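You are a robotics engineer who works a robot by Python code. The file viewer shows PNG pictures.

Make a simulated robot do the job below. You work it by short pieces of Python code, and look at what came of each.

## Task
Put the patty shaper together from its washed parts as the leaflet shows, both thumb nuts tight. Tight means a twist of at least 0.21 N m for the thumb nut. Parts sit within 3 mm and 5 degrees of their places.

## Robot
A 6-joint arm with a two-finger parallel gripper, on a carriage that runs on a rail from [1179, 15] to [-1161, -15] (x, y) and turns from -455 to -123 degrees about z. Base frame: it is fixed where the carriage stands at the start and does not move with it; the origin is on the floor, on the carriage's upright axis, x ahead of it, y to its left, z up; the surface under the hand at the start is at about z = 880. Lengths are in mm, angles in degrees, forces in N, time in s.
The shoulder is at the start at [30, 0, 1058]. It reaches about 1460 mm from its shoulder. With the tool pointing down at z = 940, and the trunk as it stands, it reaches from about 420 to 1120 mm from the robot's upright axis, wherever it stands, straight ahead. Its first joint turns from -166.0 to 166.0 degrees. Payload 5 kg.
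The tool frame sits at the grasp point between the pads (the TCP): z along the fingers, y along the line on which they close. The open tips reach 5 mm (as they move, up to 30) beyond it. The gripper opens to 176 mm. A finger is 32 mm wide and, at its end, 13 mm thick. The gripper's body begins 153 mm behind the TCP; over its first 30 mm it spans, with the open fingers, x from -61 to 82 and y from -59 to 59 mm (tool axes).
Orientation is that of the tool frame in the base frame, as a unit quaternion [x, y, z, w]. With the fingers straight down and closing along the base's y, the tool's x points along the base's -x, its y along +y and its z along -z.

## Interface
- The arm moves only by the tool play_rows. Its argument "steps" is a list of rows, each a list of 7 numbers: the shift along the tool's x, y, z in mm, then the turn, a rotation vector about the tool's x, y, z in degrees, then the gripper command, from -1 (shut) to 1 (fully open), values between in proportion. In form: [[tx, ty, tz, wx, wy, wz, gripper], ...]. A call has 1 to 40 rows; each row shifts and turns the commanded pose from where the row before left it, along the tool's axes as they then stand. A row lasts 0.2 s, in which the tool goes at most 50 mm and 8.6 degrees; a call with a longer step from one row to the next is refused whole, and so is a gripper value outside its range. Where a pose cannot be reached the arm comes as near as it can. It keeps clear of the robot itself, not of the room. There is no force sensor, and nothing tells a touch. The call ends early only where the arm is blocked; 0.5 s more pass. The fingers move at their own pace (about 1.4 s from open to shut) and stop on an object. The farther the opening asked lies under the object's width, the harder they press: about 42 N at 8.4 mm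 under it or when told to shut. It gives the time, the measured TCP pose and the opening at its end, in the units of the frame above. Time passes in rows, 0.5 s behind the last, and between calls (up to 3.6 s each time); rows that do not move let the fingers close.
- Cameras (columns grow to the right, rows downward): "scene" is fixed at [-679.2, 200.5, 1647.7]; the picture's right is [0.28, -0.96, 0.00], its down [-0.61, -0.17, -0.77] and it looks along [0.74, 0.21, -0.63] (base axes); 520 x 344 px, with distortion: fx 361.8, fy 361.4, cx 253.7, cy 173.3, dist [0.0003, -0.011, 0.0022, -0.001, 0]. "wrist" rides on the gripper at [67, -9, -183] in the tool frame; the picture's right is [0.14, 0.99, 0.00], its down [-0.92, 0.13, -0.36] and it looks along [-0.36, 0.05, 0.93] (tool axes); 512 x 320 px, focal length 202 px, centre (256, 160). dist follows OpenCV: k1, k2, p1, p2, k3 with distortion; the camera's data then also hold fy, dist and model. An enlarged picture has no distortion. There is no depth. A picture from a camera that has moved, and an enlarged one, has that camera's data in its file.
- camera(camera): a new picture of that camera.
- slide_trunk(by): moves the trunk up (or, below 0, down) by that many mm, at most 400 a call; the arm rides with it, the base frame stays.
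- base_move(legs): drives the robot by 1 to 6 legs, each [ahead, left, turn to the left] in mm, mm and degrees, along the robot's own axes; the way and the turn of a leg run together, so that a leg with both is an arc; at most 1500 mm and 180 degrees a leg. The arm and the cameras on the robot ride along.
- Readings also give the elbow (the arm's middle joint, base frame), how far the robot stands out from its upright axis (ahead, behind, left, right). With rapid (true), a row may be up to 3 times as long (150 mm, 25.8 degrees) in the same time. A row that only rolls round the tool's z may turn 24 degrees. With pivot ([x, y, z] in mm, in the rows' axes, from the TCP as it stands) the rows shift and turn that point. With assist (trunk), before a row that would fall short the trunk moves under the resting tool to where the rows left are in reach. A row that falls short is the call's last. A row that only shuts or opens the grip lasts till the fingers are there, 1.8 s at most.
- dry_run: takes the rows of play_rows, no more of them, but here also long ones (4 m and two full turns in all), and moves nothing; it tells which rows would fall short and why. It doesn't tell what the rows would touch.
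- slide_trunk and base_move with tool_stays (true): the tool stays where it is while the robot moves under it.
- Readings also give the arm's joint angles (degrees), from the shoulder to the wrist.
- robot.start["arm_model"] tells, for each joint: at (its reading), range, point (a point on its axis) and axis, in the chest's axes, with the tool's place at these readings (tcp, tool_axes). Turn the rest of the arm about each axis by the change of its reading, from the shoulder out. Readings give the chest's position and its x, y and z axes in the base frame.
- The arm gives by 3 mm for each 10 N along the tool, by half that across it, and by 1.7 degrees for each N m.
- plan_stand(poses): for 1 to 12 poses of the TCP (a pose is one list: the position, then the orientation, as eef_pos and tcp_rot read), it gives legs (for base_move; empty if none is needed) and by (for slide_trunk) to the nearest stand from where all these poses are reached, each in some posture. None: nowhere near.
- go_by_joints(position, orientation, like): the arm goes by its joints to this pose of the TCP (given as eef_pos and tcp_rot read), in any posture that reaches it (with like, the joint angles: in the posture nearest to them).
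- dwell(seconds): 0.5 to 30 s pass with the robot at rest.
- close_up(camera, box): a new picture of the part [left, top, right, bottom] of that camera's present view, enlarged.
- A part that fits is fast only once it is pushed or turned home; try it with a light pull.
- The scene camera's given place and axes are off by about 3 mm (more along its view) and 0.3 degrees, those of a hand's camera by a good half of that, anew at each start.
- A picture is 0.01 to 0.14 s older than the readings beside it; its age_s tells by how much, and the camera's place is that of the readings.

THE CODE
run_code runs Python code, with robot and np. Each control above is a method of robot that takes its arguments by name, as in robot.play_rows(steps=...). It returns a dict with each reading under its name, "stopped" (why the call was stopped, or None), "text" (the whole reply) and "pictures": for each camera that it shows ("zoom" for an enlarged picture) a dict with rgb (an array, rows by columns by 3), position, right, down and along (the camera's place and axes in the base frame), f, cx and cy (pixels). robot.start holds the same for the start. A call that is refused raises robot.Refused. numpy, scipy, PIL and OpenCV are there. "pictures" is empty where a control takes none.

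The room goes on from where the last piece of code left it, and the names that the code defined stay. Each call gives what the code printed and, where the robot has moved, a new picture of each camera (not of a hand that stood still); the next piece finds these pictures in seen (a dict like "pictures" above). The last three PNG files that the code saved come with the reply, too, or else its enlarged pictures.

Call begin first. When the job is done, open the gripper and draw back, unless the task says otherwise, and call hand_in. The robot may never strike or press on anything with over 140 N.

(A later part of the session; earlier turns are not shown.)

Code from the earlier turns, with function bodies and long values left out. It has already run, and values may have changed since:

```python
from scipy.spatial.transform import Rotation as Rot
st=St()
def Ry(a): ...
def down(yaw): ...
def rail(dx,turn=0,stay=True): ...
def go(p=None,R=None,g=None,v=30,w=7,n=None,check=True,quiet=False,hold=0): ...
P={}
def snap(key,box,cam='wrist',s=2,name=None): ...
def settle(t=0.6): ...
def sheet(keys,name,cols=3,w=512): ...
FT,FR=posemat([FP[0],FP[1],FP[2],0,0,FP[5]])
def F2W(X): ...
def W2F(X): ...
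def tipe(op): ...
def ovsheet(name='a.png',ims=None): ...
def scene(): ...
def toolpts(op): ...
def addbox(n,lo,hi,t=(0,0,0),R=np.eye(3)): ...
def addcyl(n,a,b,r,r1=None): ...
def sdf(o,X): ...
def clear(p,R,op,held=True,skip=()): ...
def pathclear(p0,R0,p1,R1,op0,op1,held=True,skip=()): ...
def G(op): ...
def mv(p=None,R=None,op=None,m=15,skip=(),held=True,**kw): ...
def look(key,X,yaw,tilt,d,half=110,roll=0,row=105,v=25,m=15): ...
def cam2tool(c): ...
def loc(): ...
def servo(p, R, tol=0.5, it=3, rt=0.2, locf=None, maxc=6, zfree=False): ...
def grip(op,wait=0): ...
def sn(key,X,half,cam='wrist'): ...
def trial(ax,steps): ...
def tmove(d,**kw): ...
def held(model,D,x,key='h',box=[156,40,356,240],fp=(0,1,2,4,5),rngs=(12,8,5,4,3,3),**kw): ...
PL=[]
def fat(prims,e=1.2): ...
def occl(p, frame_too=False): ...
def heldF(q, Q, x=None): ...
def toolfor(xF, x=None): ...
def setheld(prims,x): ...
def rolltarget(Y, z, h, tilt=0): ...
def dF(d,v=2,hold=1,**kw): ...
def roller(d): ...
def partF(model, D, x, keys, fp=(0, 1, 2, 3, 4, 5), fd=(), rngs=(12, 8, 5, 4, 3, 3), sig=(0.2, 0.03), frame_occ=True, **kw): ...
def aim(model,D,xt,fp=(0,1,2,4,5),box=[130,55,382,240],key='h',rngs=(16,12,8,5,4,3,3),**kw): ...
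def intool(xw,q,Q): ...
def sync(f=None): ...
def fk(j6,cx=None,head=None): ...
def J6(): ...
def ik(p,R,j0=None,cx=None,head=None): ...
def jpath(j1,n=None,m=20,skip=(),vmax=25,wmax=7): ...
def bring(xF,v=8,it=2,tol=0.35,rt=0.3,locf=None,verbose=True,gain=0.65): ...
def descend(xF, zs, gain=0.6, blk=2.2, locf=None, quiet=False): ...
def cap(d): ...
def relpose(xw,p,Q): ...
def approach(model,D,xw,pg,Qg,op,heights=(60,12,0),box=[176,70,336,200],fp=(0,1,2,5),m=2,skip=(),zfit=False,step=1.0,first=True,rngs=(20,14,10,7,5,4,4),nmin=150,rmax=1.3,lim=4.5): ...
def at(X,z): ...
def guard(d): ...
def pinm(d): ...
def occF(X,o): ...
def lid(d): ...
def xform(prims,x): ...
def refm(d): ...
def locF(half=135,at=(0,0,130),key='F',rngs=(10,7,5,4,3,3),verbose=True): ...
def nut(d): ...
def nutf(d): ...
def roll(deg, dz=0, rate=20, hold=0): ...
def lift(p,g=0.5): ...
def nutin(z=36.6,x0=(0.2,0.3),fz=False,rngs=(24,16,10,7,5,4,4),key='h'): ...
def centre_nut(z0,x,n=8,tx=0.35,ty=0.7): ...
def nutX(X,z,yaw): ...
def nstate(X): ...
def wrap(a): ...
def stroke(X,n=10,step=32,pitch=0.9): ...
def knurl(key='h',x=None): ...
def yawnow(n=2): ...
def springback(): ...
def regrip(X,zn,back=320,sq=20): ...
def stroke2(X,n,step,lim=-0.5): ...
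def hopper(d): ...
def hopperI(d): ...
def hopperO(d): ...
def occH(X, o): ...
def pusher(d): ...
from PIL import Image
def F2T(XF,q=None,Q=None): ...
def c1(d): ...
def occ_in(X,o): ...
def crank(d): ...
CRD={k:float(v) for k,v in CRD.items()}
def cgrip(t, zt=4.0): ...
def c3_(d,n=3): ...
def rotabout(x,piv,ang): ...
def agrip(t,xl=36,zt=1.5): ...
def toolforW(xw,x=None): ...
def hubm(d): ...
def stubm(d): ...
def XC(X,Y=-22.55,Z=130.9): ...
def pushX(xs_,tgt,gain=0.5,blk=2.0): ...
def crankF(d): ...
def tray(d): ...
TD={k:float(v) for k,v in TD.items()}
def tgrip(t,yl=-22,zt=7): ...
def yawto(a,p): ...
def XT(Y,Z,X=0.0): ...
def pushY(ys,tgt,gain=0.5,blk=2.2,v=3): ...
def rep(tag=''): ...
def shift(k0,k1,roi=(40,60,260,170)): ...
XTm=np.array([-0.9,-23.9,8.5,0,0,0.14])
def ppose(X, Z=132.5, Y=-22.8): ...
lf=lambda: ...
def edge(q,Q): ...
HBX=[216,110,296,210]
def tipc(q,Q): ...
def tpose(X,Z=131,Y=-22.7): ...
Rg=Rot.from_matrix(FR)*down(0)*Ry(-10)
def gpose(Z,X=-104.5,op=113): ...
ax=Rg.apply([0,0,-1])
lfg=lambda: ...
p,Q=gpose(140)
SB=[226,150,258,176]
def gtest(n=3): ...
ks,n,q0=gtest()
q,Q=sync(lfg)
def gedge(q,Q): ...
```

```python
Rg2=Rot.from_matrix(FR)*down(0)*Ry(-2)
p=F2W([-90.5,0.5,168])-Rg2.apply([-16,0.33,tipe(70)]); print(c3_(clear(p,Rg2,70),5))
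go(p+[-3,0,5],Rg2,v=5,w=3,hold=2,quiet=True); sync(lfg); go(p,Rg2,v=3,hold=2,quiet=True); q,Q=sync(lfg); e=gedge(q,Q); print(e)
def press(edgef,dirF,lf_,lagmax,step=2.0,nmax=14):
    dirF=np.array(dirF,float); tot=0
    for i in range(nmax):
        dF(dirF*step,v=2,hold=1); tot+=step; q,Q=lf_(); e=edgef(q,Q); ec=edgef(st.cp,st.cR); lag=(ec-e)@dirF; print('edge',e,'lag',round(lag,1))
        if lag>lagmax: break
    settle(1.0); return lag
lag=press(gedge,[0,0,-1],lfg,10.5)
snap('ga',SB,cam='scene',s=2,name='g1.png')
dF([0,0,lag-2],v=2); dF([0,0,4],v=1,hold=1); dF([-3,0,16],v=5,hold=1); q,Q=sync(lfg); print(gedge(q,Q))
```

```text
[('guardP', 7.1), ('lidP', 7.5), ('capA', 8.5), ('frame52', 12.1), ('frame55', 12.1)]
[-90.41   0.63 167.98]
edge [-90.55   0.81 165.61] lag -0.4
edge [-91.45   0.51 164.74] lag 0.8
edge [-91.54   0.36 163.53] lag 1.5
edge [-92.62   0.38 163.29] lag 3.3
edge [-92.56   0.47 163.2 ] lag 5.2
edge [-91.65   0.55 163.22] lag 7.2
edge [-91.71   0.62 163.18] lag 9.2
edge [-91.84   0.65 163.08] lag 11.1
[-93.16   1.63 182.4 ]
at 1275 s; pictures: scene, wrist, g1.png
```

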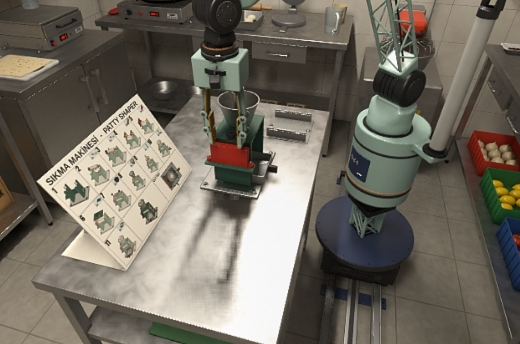

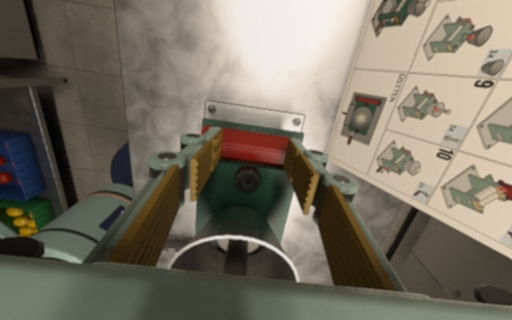

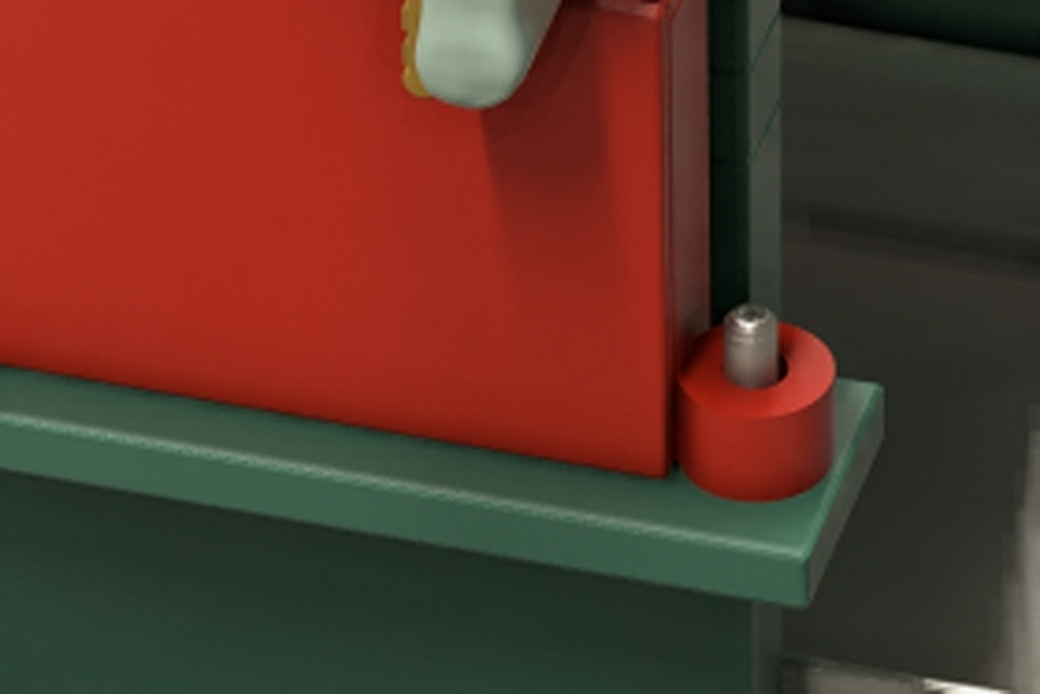

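```python
grip(136,wait=1)
p,Q=gpose(140); go(p+ax*38,Q,v=6,w=3,hold=1,quiet=True); sync(lfg); go(p+ax*10,Q,v=6,hold=2,quiet=True); sync(lfg)
go(p,Q,v=4,hold=2,quiet=True); q,Q1=sync(lfg); print(FR.T@(q-p))
grip(124); grip(116); grip(100,wait=2)
q0,_=sync(lfg); snap('ga',SB,cam='scene',s=2,name='g1.png')
for i in range(4):
    dF([0,0,0.7],v=1,hold=3); q,_=lfg(); print('cmd',round(0.7*(i+1),1),'hand rose',FR.T@(q-q0))
    if (q-q0)[2]>0.8: break
snap('gb',SB,cam='scene',s=2,name='g1.png'); sheet(['ga','gb'],'z.png',cols=2,w=760)
dF([0,0,-0.7*(i+1)-1.2],v=1,hold=2); q,_=lfg(); print(FR.T@(q-q0))
```

```text
opening 135.9
[-1.59 -0.85 -0.17]
opening 124.0
opening 116.0
opening 114.2
cmd 0.7 hand rose [-0.02 -0.02  0.03]
cmd 1.4 hand rose [ 0.01 -0.01 -0.01]
cmd 2.1 hand rose [-0.1   0.46  0.55]
cmd 2.8 hand rose [-0.44  0.49  1.09]
[-0.15 -0.11  0.1 ]
at 1288 s; pictures: scene, wrist, g1.png, z.png
```

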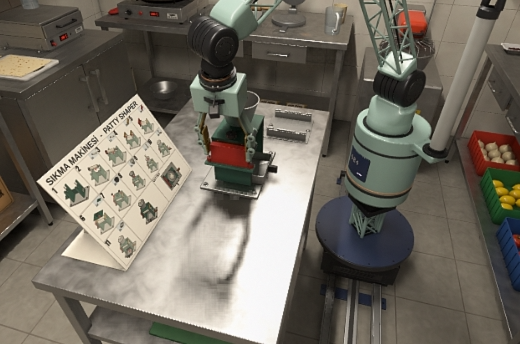

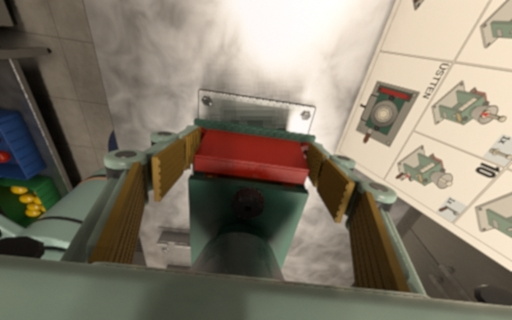

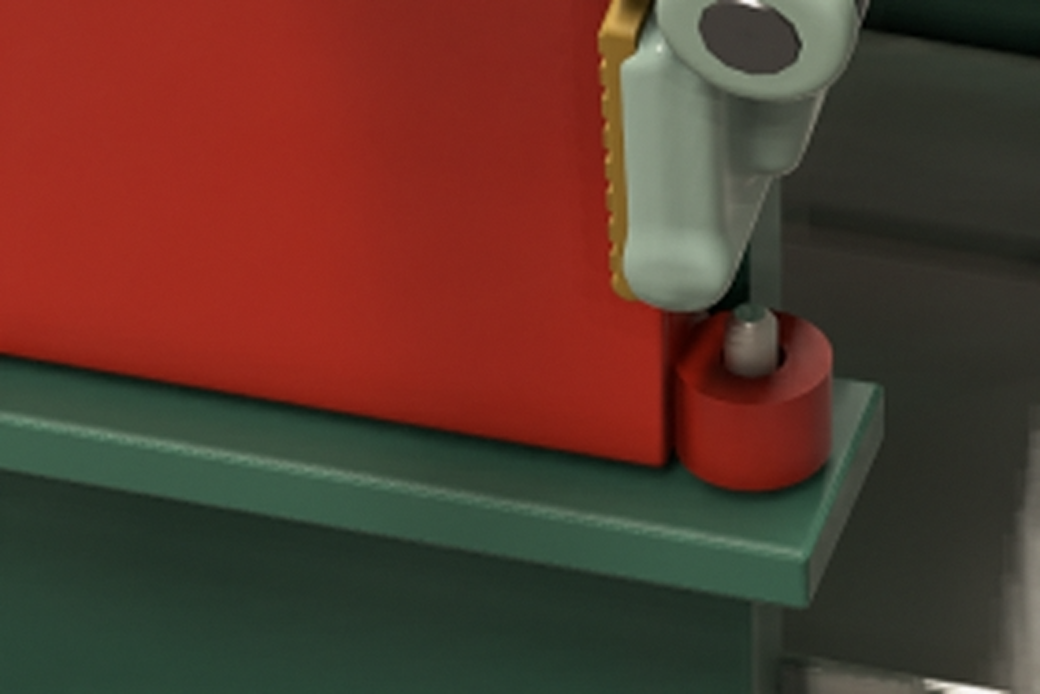

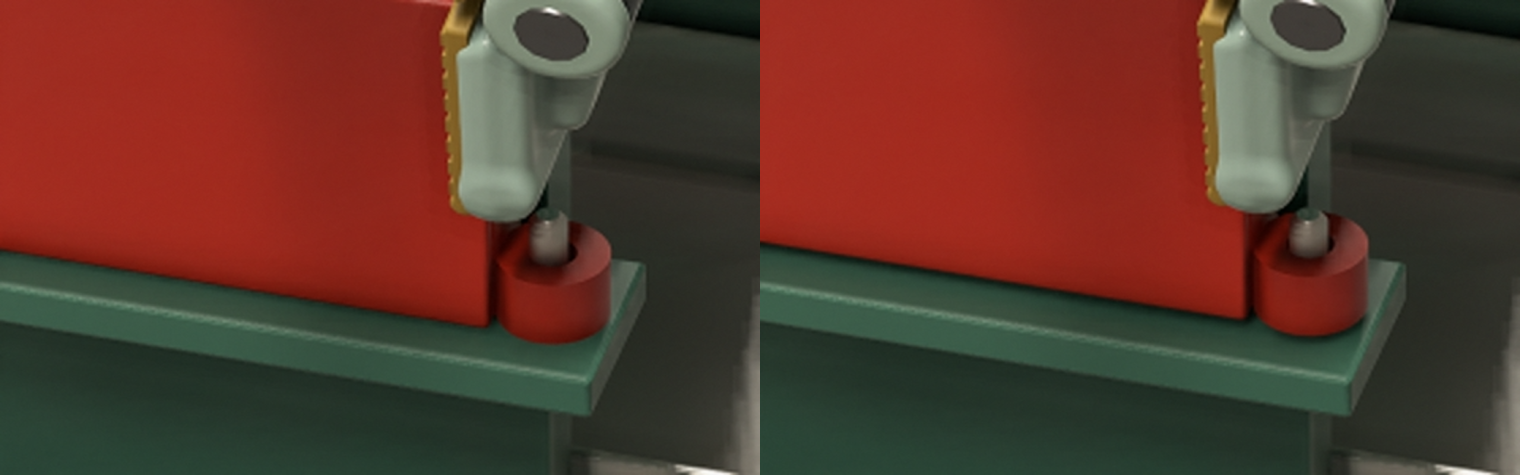

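```python
grip(120); grip(136,wait=1)
go(st.cp+ax*45,v=8,quiet=True); sync(lfg); snap('gc',SB,cam='scene',s=2,name='g1.png')
mv(st.cp+[-25,0,150],st.cR,m=10,v=20,quiet=True)
grip(4)
Rk=Rot.from_matrix(FR)*down(60)
def kedge(q,Q): return W2F(q+Q.apply([0,0.33,28.0]))
def kpose(Z): return F2W([-0.6,-0.6,Z])-Rk.apply([0,0.33,28.0]),Rk
p,Q=kpose(345); mv(p,Q,m=15,v=18,w=6,hold=2,quiet=True)
lfk=lambda:locF(at=(0,0,150),half=135,verbose=False)
sync(lfk); p,Q=kpose(310); go(p,Q,v=6,hold=2,quiet=True); q,Q=sync(lfk); e=kedge(q,Q); print(e,st.res, kedge(*loc())); ovsheet('h.png')
```

```text
opening 119.9
opening 135.9
opening 4.6
[  1.49  -3.23 311.89] (0.5685689242633416, 393) [  0.75  -3.49 311.67]
at 1299 s; pictures: scene, wrist, g1.png, h.png
```

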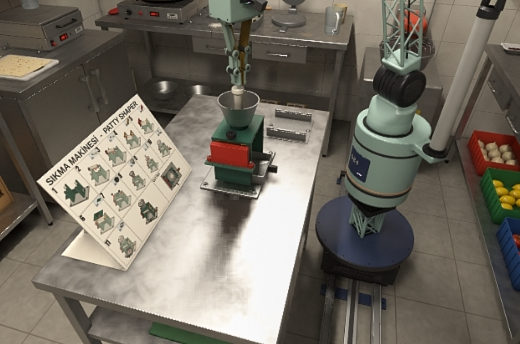

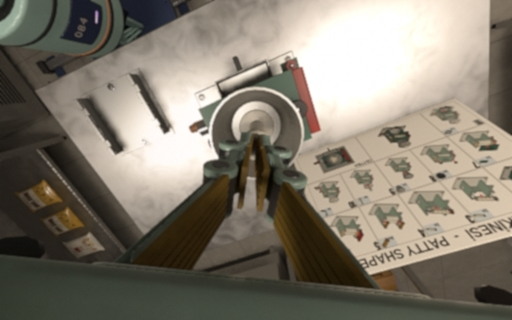

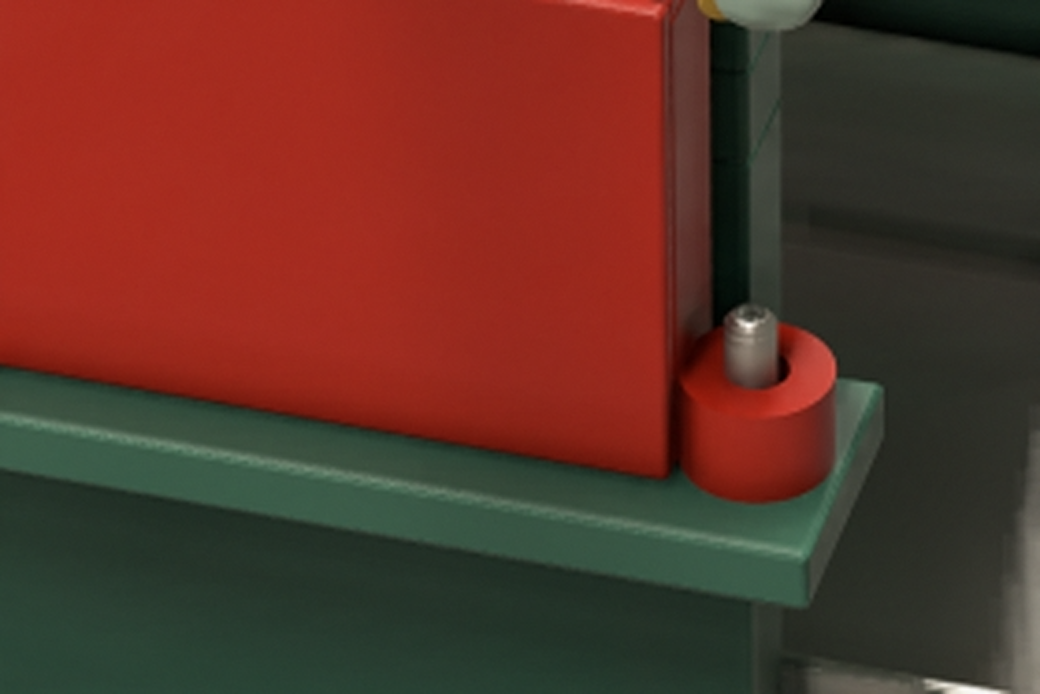

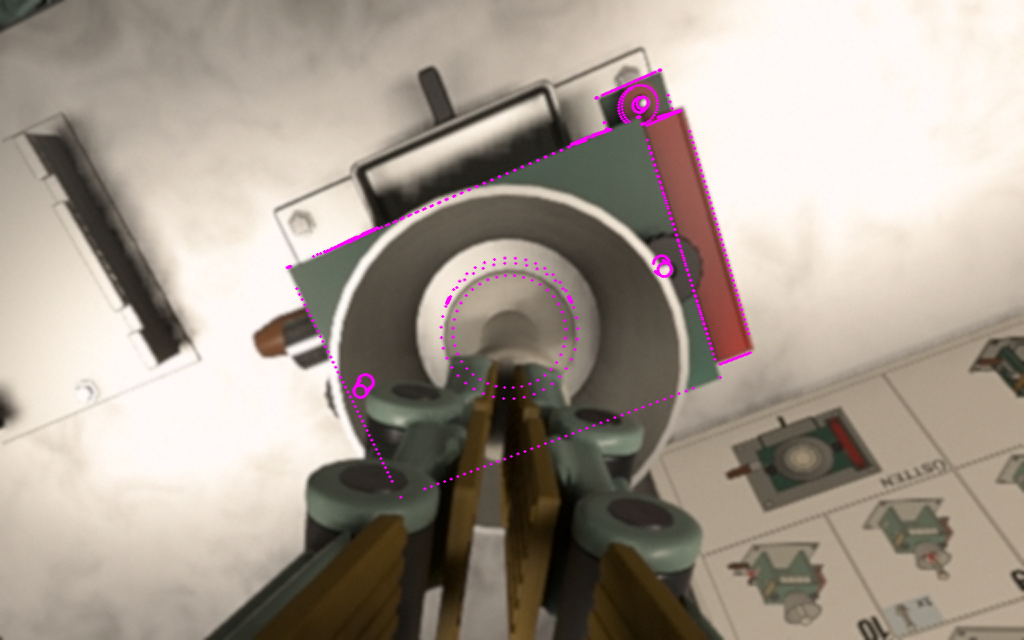

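```python
dF([-0.6-e[0]+0.3,-0.6-e[1],307-e[2]],v=3,hold=2); q,Q=sync(lfk); print(kedge(q,Q))
lag=press(kedge,[0,0,-1],lfk,10.3)
dF([0,0,lag-2],v=2); dF([0,0,4],v=1,hold=1); dF([0,0,45],v=8,hold=1); q,Q=sync(lfk); print(kedge(q,Q))
```

```text
[ -0.66  -0.91 306.52]
edge [  0.28   0.09 303.82] lag -0.7
edge [ -0.46  -1.14 303.74] lag 1.2
edge [ -0.53  -1.11 303.46] lag 2.9
edge [ -0.61  -0.69 302.04] lag 3.5
edge [ -0.56  -0.58 302.02] lag 5.5
edge [ -0.6   -0.54 302.05] lag 7.5
edge [ -0.59  -0.72 301.64] lag 9.1
edge [ -0.51  -0.79 301.7 ] lag 11.2
[ -1.45  -0.4  349.5 ]
at 1309 s; pictures: scene, wrist, 2949_zoom.png, 2952_zoom.png, 2958_zoom.png
```

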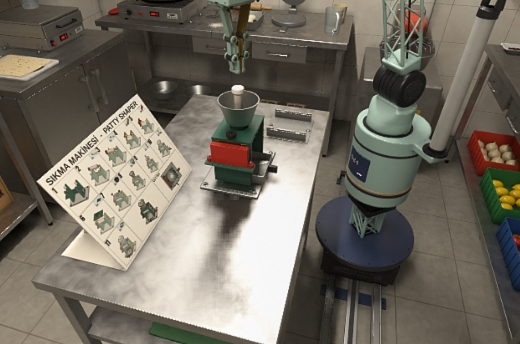

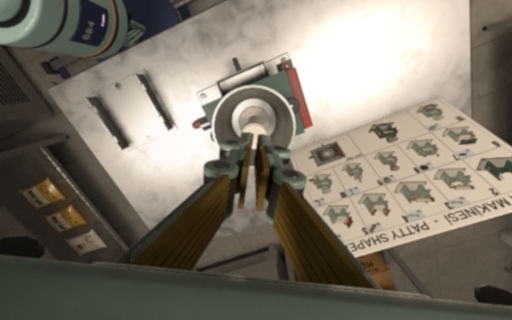

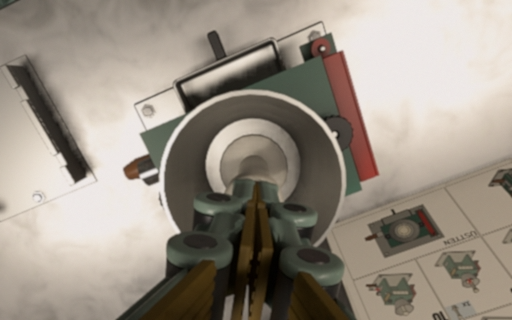

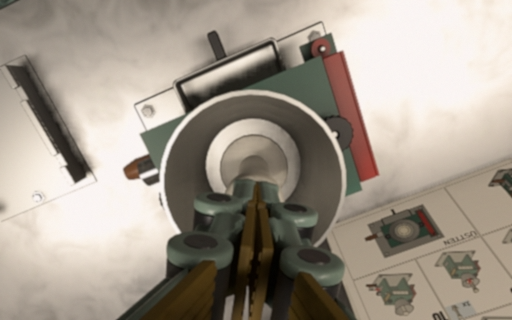

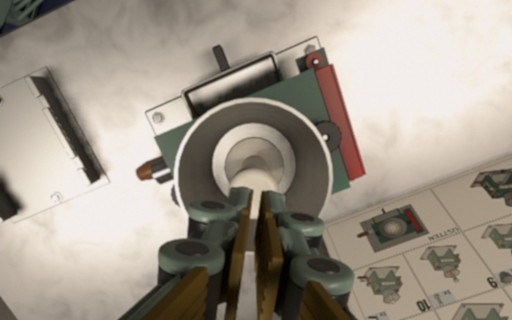

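```python
mv([420,500,1290],down(90),op=8,m=15,v=20,w=6,quiet=True)
rail(360); settle(); sync()
mv([470,500,1150],down(110)*Ry(-5),m=20,v=18,w=6,quiet=True)
mv([500,540,1090],down(180)*Ry(-30),m=20,v=18,w=6,quiet=True)
p,Q=ppose(185,Z=140); mv(p,Q,m=15,v=15,w=5,hold=2,quiet=True)
lf=lambda:locF(at=(80,-10,120),half=120,verbose=False)
sync(lf); p,Q=ppose(130); mv(p,Q,m=8,v=8,hold=2,quiet=True)
q,Q=sync(lf); e=edge(q,Q); print(e)
dF([113-e[0],-22.8-e[1],132.3-e[2]],v=4,hold=2); q,Q=sync(lf); e=edge(q,Q); print(e)
dF([111-e[0],0.7*(-22.8-e[1]),0.7*(132.3-e[2])],v=2,hold=2); q,Q=sync(lf); e=edge(q,Q); print(e)
snap('pa',HBX,s=2,name='pa.png')
lag=press(edge,[-1,0,0],lf,10.3); snap('pb',HBX,s=2,name='pb.png')
```

```text
[131.17 -24.05 131.87]
[113.21 -22.42 132.73]
[111.93 -21.7  131.89]
edge [109.16 -21.38 131.73] lag -0.8
edge [108.2  -21.86 132.13] lag 0.3
edge [107.68 -21.8  132.41] lag 1.8
edge [107.44 -21.76 132.71] lag 3.5
edge [107.18 -21.61 132.68] lag 5.3
edge [107.16 -21.5  132.71] lag 7.2
edge [106.94 -21.11 132.67] lag 9.0
edge [106.91 -21.31 132.72] lag 11.0
at 1342 s; pictures: scene, wrist, pa.png, pb.png
```

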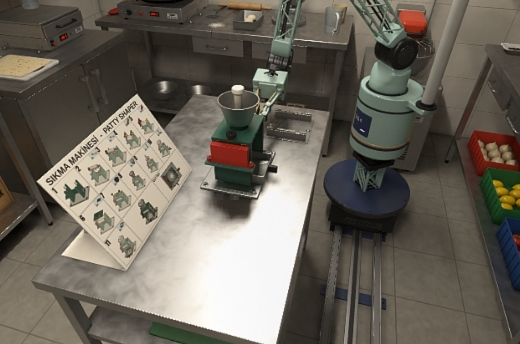

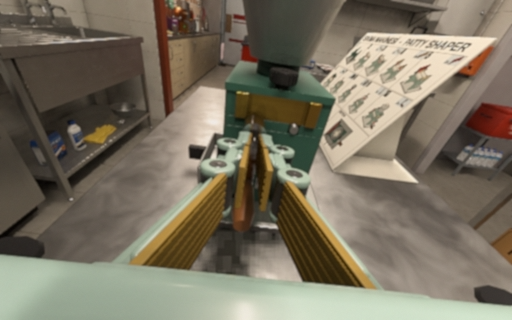

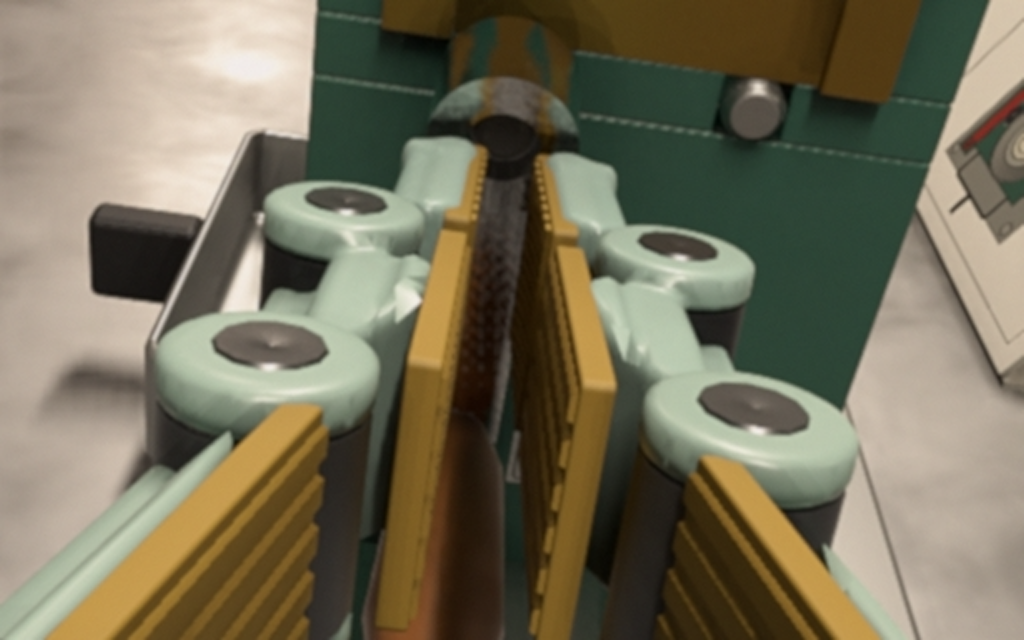

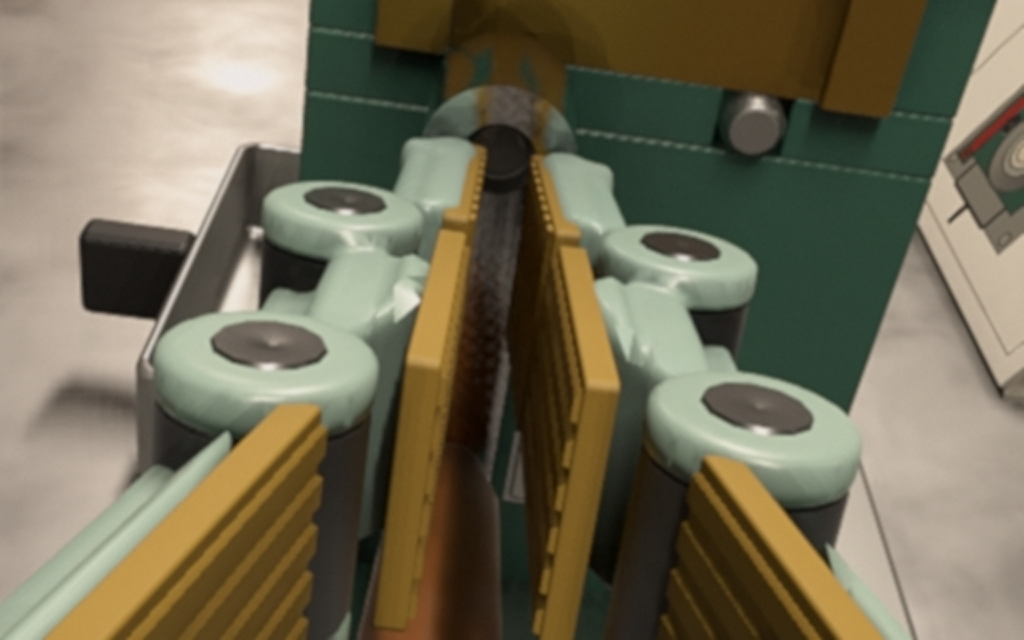

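```python
dF([9.5,0,0],v=2,hold=1); dF([3,0,0],v=0.5,hold=1); dF([4,0,0],v=1,hold=3)
q,Q=sync(lf); print(edge(q,Q)); snap('pc',HBX,s=2,name='pc.png')
dF([75,0,-15],v=10,hold=1); grip(60,wait=1); robot.dwell(seconds=10)
q,Q=sync(lambda:locF(at=(80,-10,110),half=130,key='cv6',verbose=False))
PL.pop(); x=partF(crankF,CRD,np.array([83.5,-22.6,131,0,2,0]),['cv6'],fp=(1,2,3,4),step=1.0); XCm=x[0]; PL.append((crankF(CRD),list(XCm))); ovsheet('h.png')
```

```text
[111.63 -21.39 131.55]
opening 60.5
fit [ 83.5  -23.2  131.35  -0.03   0.46   0.  ] {} res 0.98 366 sd [0.22 0.26 0.09 0.31]
at 1360 s; pictures: scene, wrist, pc.png, h.png
```

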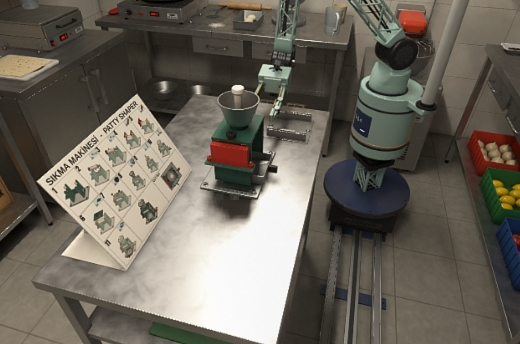

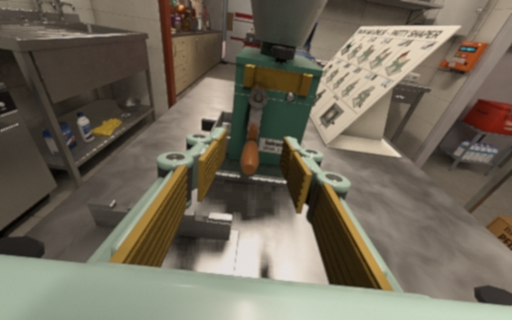

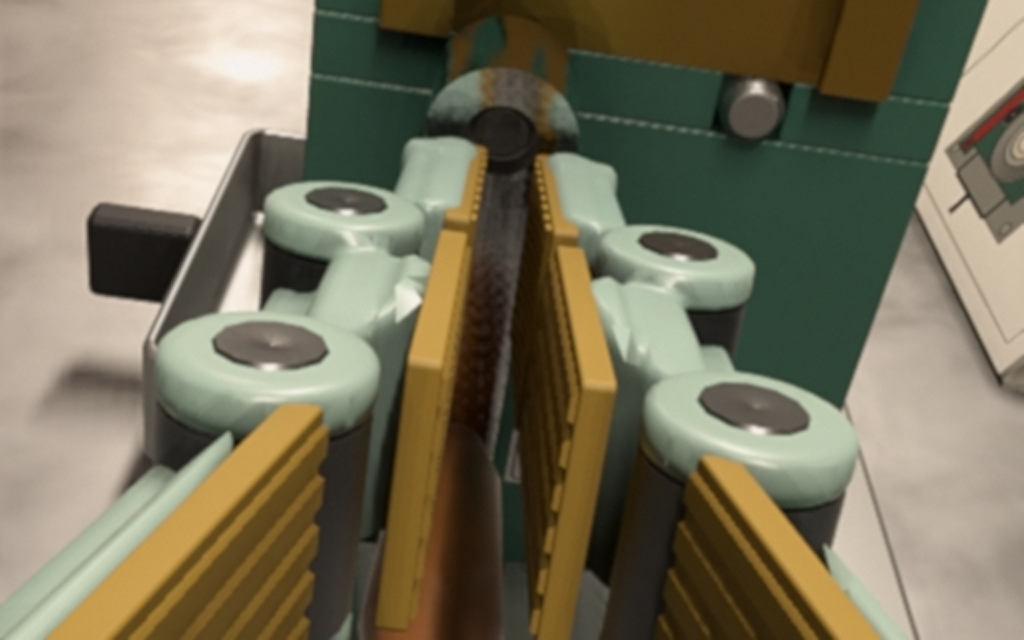

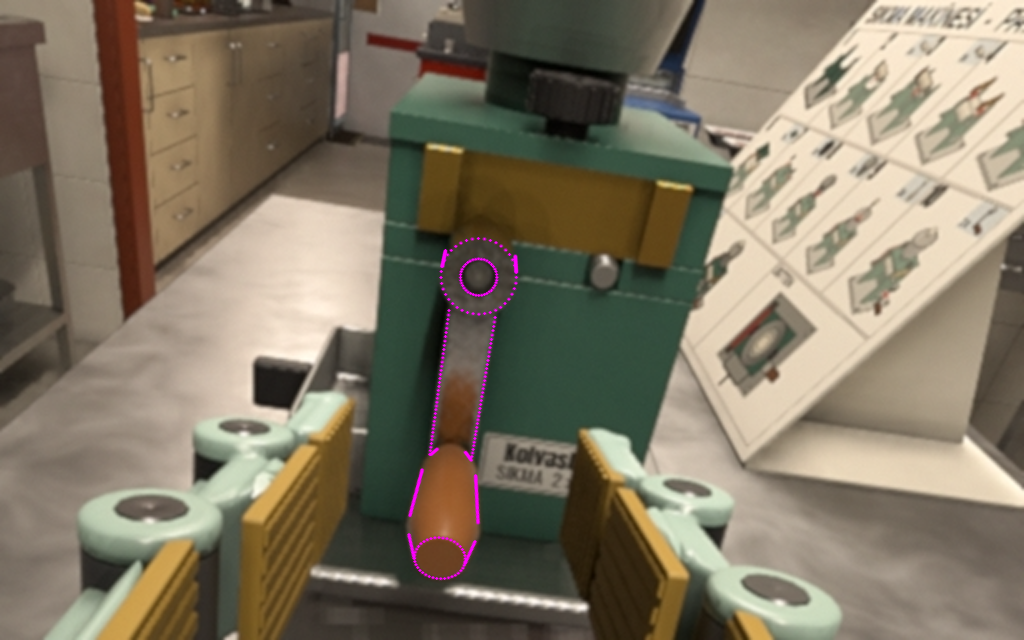

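```python
mv(st.cp+[30,0,70],st.cR,m=10,quiet=True)
mv([500,540,1100],down(180)*Ry(-30),m=20,v=18,w=6,quiet=True)
mv([470,480,1130],down(110)*Ry(-5),m=20,v=18,w=6,quiet=True)
Rl=down(90)*Ry(-25); Qf=Rot.from_matrix(FR)*Rl; ax=Qf.apply([0,0,-1])
mv([330,350,1080],Qf,m=20,v=18,w=6,quiet=True)
pl=np.array([0,-94,15])-Rl.apply([0,0,29.5]); pg=F2W(XTm[:3]+pl)
mv(pg+ax*60,Qf,op=60,m=10,v=15,hold=2,quiet=True)
lf=lambda:locF(at=(0,-40,50),half=135,verbose=False)
q,Q=sync(lf); print(FR.T@(q-pg-ax*60),st.res)
x0=F2T(XTm); x=aim(tray,TD,x0,fp=(0,1,5),box=[146,70,366,260],step=1.5,rngs=(6,5,4,3,3,2)); print(x-x0); ovsheet('h.png')
go(pg+ax*12,Qf,v=8,hold=2,quiet=True); q,Q=sync(lf); print(FR.T@(q-pg-ax*12))
go(pg,Qf,v=4,hold=2,quiet=True); q,Q=sync(lf); print(FR.T@(q-pg),np.degrees((Q*Qf.inv()).as_rotvec()))
```

```text
[1.2  0.19 0.54] (0.5423720579611077, 144)
fit [-78.94   0.38 143.31 154.95   0.18 -89.85] {} res 0.88 249 sd [0.1  0.15 0.12]
[-0.62 -0.3   0.    0.    0.    0.34]
[ 0.58 -0.97  0.9 ]
[ 0.26 -0.35 -0.71] [ 0.15 -0.01  0.1 ]
at 1379 s; pictures: scene, wrist, h.png
```

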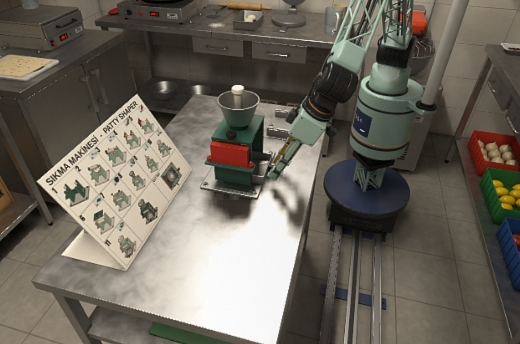

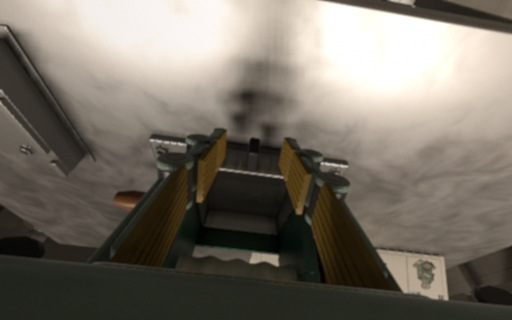

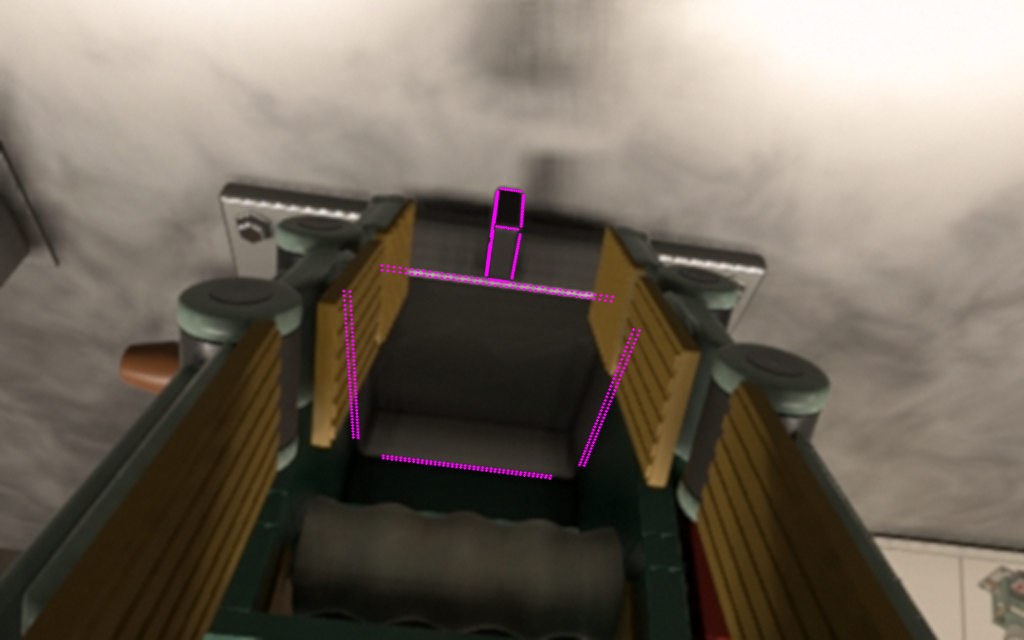

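```python
xh=F2T(XTm); xh[1]=0.33; xh[3:]=[155,0,-90]
grip(30); grip(18); grip(0,wait=2); setheld(tray(TD),xh); sync()
t=rep('start')
for d in (-1.5,-1.5,-1.5,-10,-15):
    dF([-0.4*t[0],d,0],v=2 if d>-2 else 4,hold=2); t=rep()
settle(2.0)
for d in (14,11,3,2,2,2,1.5):
    dF([-0.3*t[0],d,0],v=2 if d<4 else 4,hold=2); t=rep()
```

```text
opening 29.1
opening 17.0
opening 11.9
start cmd [ -1.31 -23.82   8.56] part [ -1.31 -23.82   8.56] [ 0.14  0.02 -0.01]
 cmd [ -0.78 -25.32   8.56] part [ -1.41 -23.94   8.92] [ 0.01 -0.05 -0.01]
 cmd [ -0.22 -26.82   8.56] part [ -0.63 -26.17   9.  ] [-0.11 -0.09 -0.1 ]
 cmd [  0.04 -28.32   8.56] part [ -0.86 -27.19   7.9 ] [-0.13 -0.11 -0.1 ]
 cmd [  0.38 -38.32   8.56] part [ -0.01 -36.53   7.98] [-0.3  -0.11 -0.01]
 cmd [  0.38 -53.32   8.56] part [  0.79 -52.46   9.12] [-0.58  0.05  0.01]
 cmd [  0.15 -39.32   8.56] part [ -0.49 -39.65   6.94] [-0.47 -0.05  0.01]
 cmd [  0.29 -28.32   8.56] part [ -1.   -27.53   7.45] [-0.5  -0.07  0.01]
 cmd [  0.59 -25.32   8.56] part [ -0.67 -24.16   7.7 ] [-0.35 -0.    0.03]
 cmd [  0.79 -23.32   8.56] part [ -0.11 -22.81   7.54] [-0.48 -0.1  -0.03]
 cmd [  0.83 -21.32   8.56] part [ -0.22 -22.79   7.54] [-0.49 -0.11 -0.04]
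 cmd [  0.89 -19.32   8.56] part [ -0.25 -22.77   7.55] [-0.5  -0.11 -0.03]
 cmd [  0.97 -17.82   8.56] part [ -0.59 -23.47   7.54] [-0.68 -0.13 -0.06]
at 1397 s; pictures: scene, wrist
```

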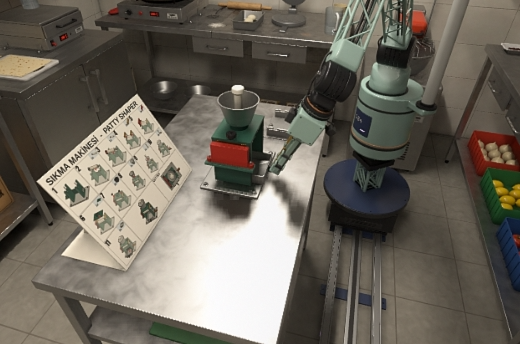

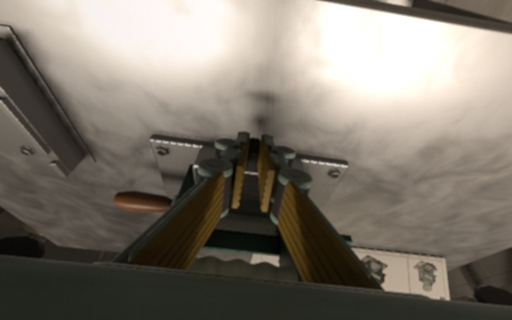

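```python
dF([-0.5,-4.6,0],v=2,hold=2); t=rep('relaxed')
grip(18); grip(40,wait=1); st.hp=None; st.held=None
dF([0,-34,0],v=5,hold=1); grip(0,wait=1); settle()
def tedge(q,Q): return W2F(q+Q.apply([-16,0.33,27.5]))
lf0=loc
q,Q=sync(); e=tedge(q,Q); print(e, 'tab end at',-23.3-74.8-28.1)
dF([-0.4-e[0],-131-e[1],30-e[2]],v=3,hold=2); q,Q=sync(); print(tedge(q,Q), c3_(clear(q,Q,0,skip=('trayP',))))
lag=press(tedge,[0,1,0],loc,5.8,step=1.5,nmax=10)
snap('tz',[196,120,316,265],s=2,name='tz.png')
dF([0,-lag+1,0],v=2); dF([0,-4,0],v=1,hold=1); dF([0,-20,25],v=6); go(st.cp+ax*45,v=10,quiet=True)
grip(170,wait=1); settle()
q,Q=sync(lambda:locF(at=(0,-50,60),half=160,key='tv2'))
ti=[i for i,p_ in enumerate(PL) if abs(p_[1][1]+23.9)<0.01][0]; PL.pop(ti)
x=partF(tray,TD,XTm,['tv2'],fp=(0,1,5),step=1.5,rngs=(6,5,4,3,3,2)); XTm=x[0]; PL.append((tray(TD),list(XTm))); ovsheet('h.png')
```

```text
relaxed cmd [  0.47 -22.42   8.56] part [ -0.56 -23.27   7.41] [-0.46 -0.06 -0.06]
opening 18.4
opening 40.6
opening 0.0
[  -1.23 -136.54   32.93] tab end at -126.19999999999999
[   0.56 -129.97   29.28] [('table', 18.5), ('frame0', 44.3), ('frame106', 87.2)]
edge [  -0.64 -129.93   30.09] lag 1.5
edge [  -1.16 -127.47   29.93] lag 0.5
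edge [  -1.36 -127.14   30.06] lag 1.7
edge [  -1.1  -126.72   30.49] lag 2.7
edge [  -0.74 -126.91   29.84] lag 4.4
edge [  -0.11 -126.51   29.9 ] lag 5.5
edge [  -0.62 -126.6    29.93] lag 7.1
opening 169.9
 locF dv [-0.13  0.46 -0.49  0.03  0.01  0.03] sd [0.2  0.19 0.15] res [  0.5 497. ]
fit [ -0.79 -23.74   8.5    0.     0.     0.09] {} res 0.76 312 sd [0.27 0.35 0.12]
at 1418 s; pictures: scene, wrist, tz.png, h.png
```

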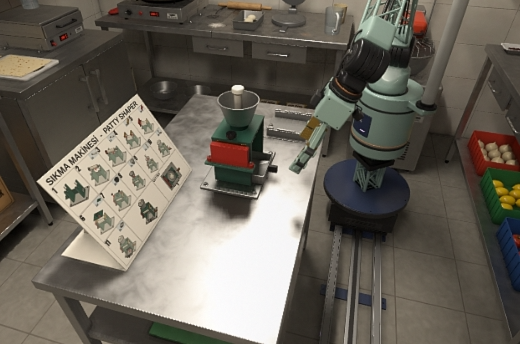

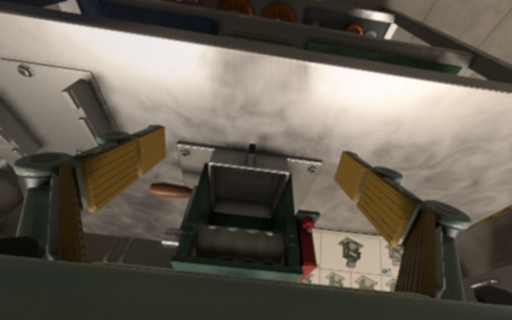

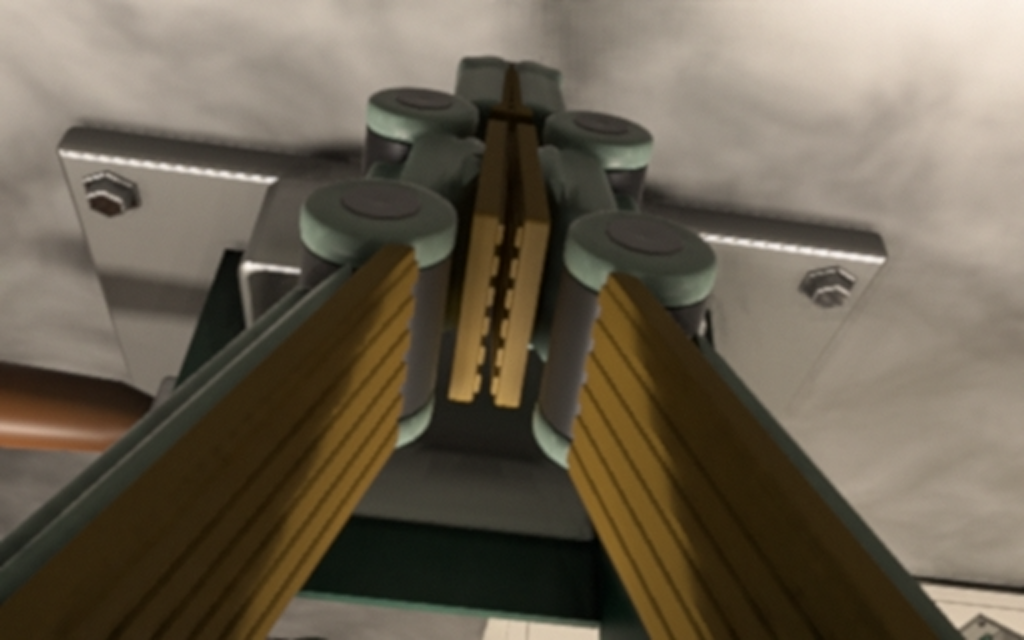

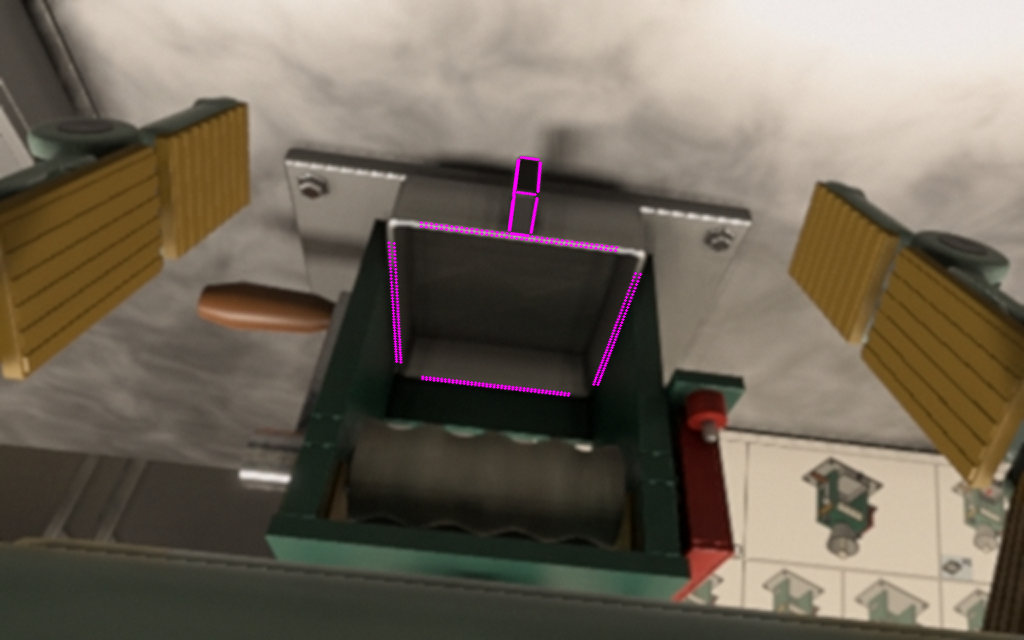

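```python
grip(110)
mv(st.cp+[0,-20,110],st.cR,m=15,quiet=True)
mv([232,380,1260],down(90)*Ry(-20),m=15,v=20,quiet=True)
views=[]
for k,(yaw,tilt) in {'f1':(90,30),'f2':(140,25),'f3':(50,28)}.items():
    look(k,F2W([0,0,190]),yaw,tilt,400,half=150)
    q,Q=sync(lambda:locF(at=(0,0,160),half=165,key=k,verbose=False)); views.append(k); print(st.res)
snap('sc2',[170,105,230,160],cam='scene',s=2,name='s.png')
a=P['sc']['rgb'][290:460,800:1020]; b=P['sc2']['rgb'][290:460,800:1020]
Image.fromarray(np.hstack([a,b])).resize((1320,510),Image.LANCZOS).save('z.png')
sheet(views,'h.png',cols=2,w=768)
```

```text
opening 109.6
t 1423.5 p [ 229.6  427.7 1270.1] err [ 0.75 -0.09 -2.32] rerr [-0.34, 0.09, 0.28] open 109.6 J [-36.4, 30.4, 0.0, 69.4, -29.7, 73.5, 81.0] stop None
(0.5361946009555861, 472)
t 1426.5 p [ 279.7  466.5 1280.1] err [-2.22 -0.61  0.99] rerr [0.68, -0.02, -0.29] open 109.6 J [-24.8, 20.3, 0.0, 83.7, -7.6, 51.6, 16.4] stop None
(0.5954550884138179, 461)
t 1430.7 p [ 181.4  453.6 1273.7] err [ 2.18 -1.63 -1.58] rerr [-0.23, 0.37, 1.69] open 109.6 J [-34.8, 55.8, 0.0, 16.8, -28.6, 114.9, 100.6] stop None
(0.6275014822618283, 625)
at 1431 s; pictures: scene, wrist, s.png, z.png, h.png
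```

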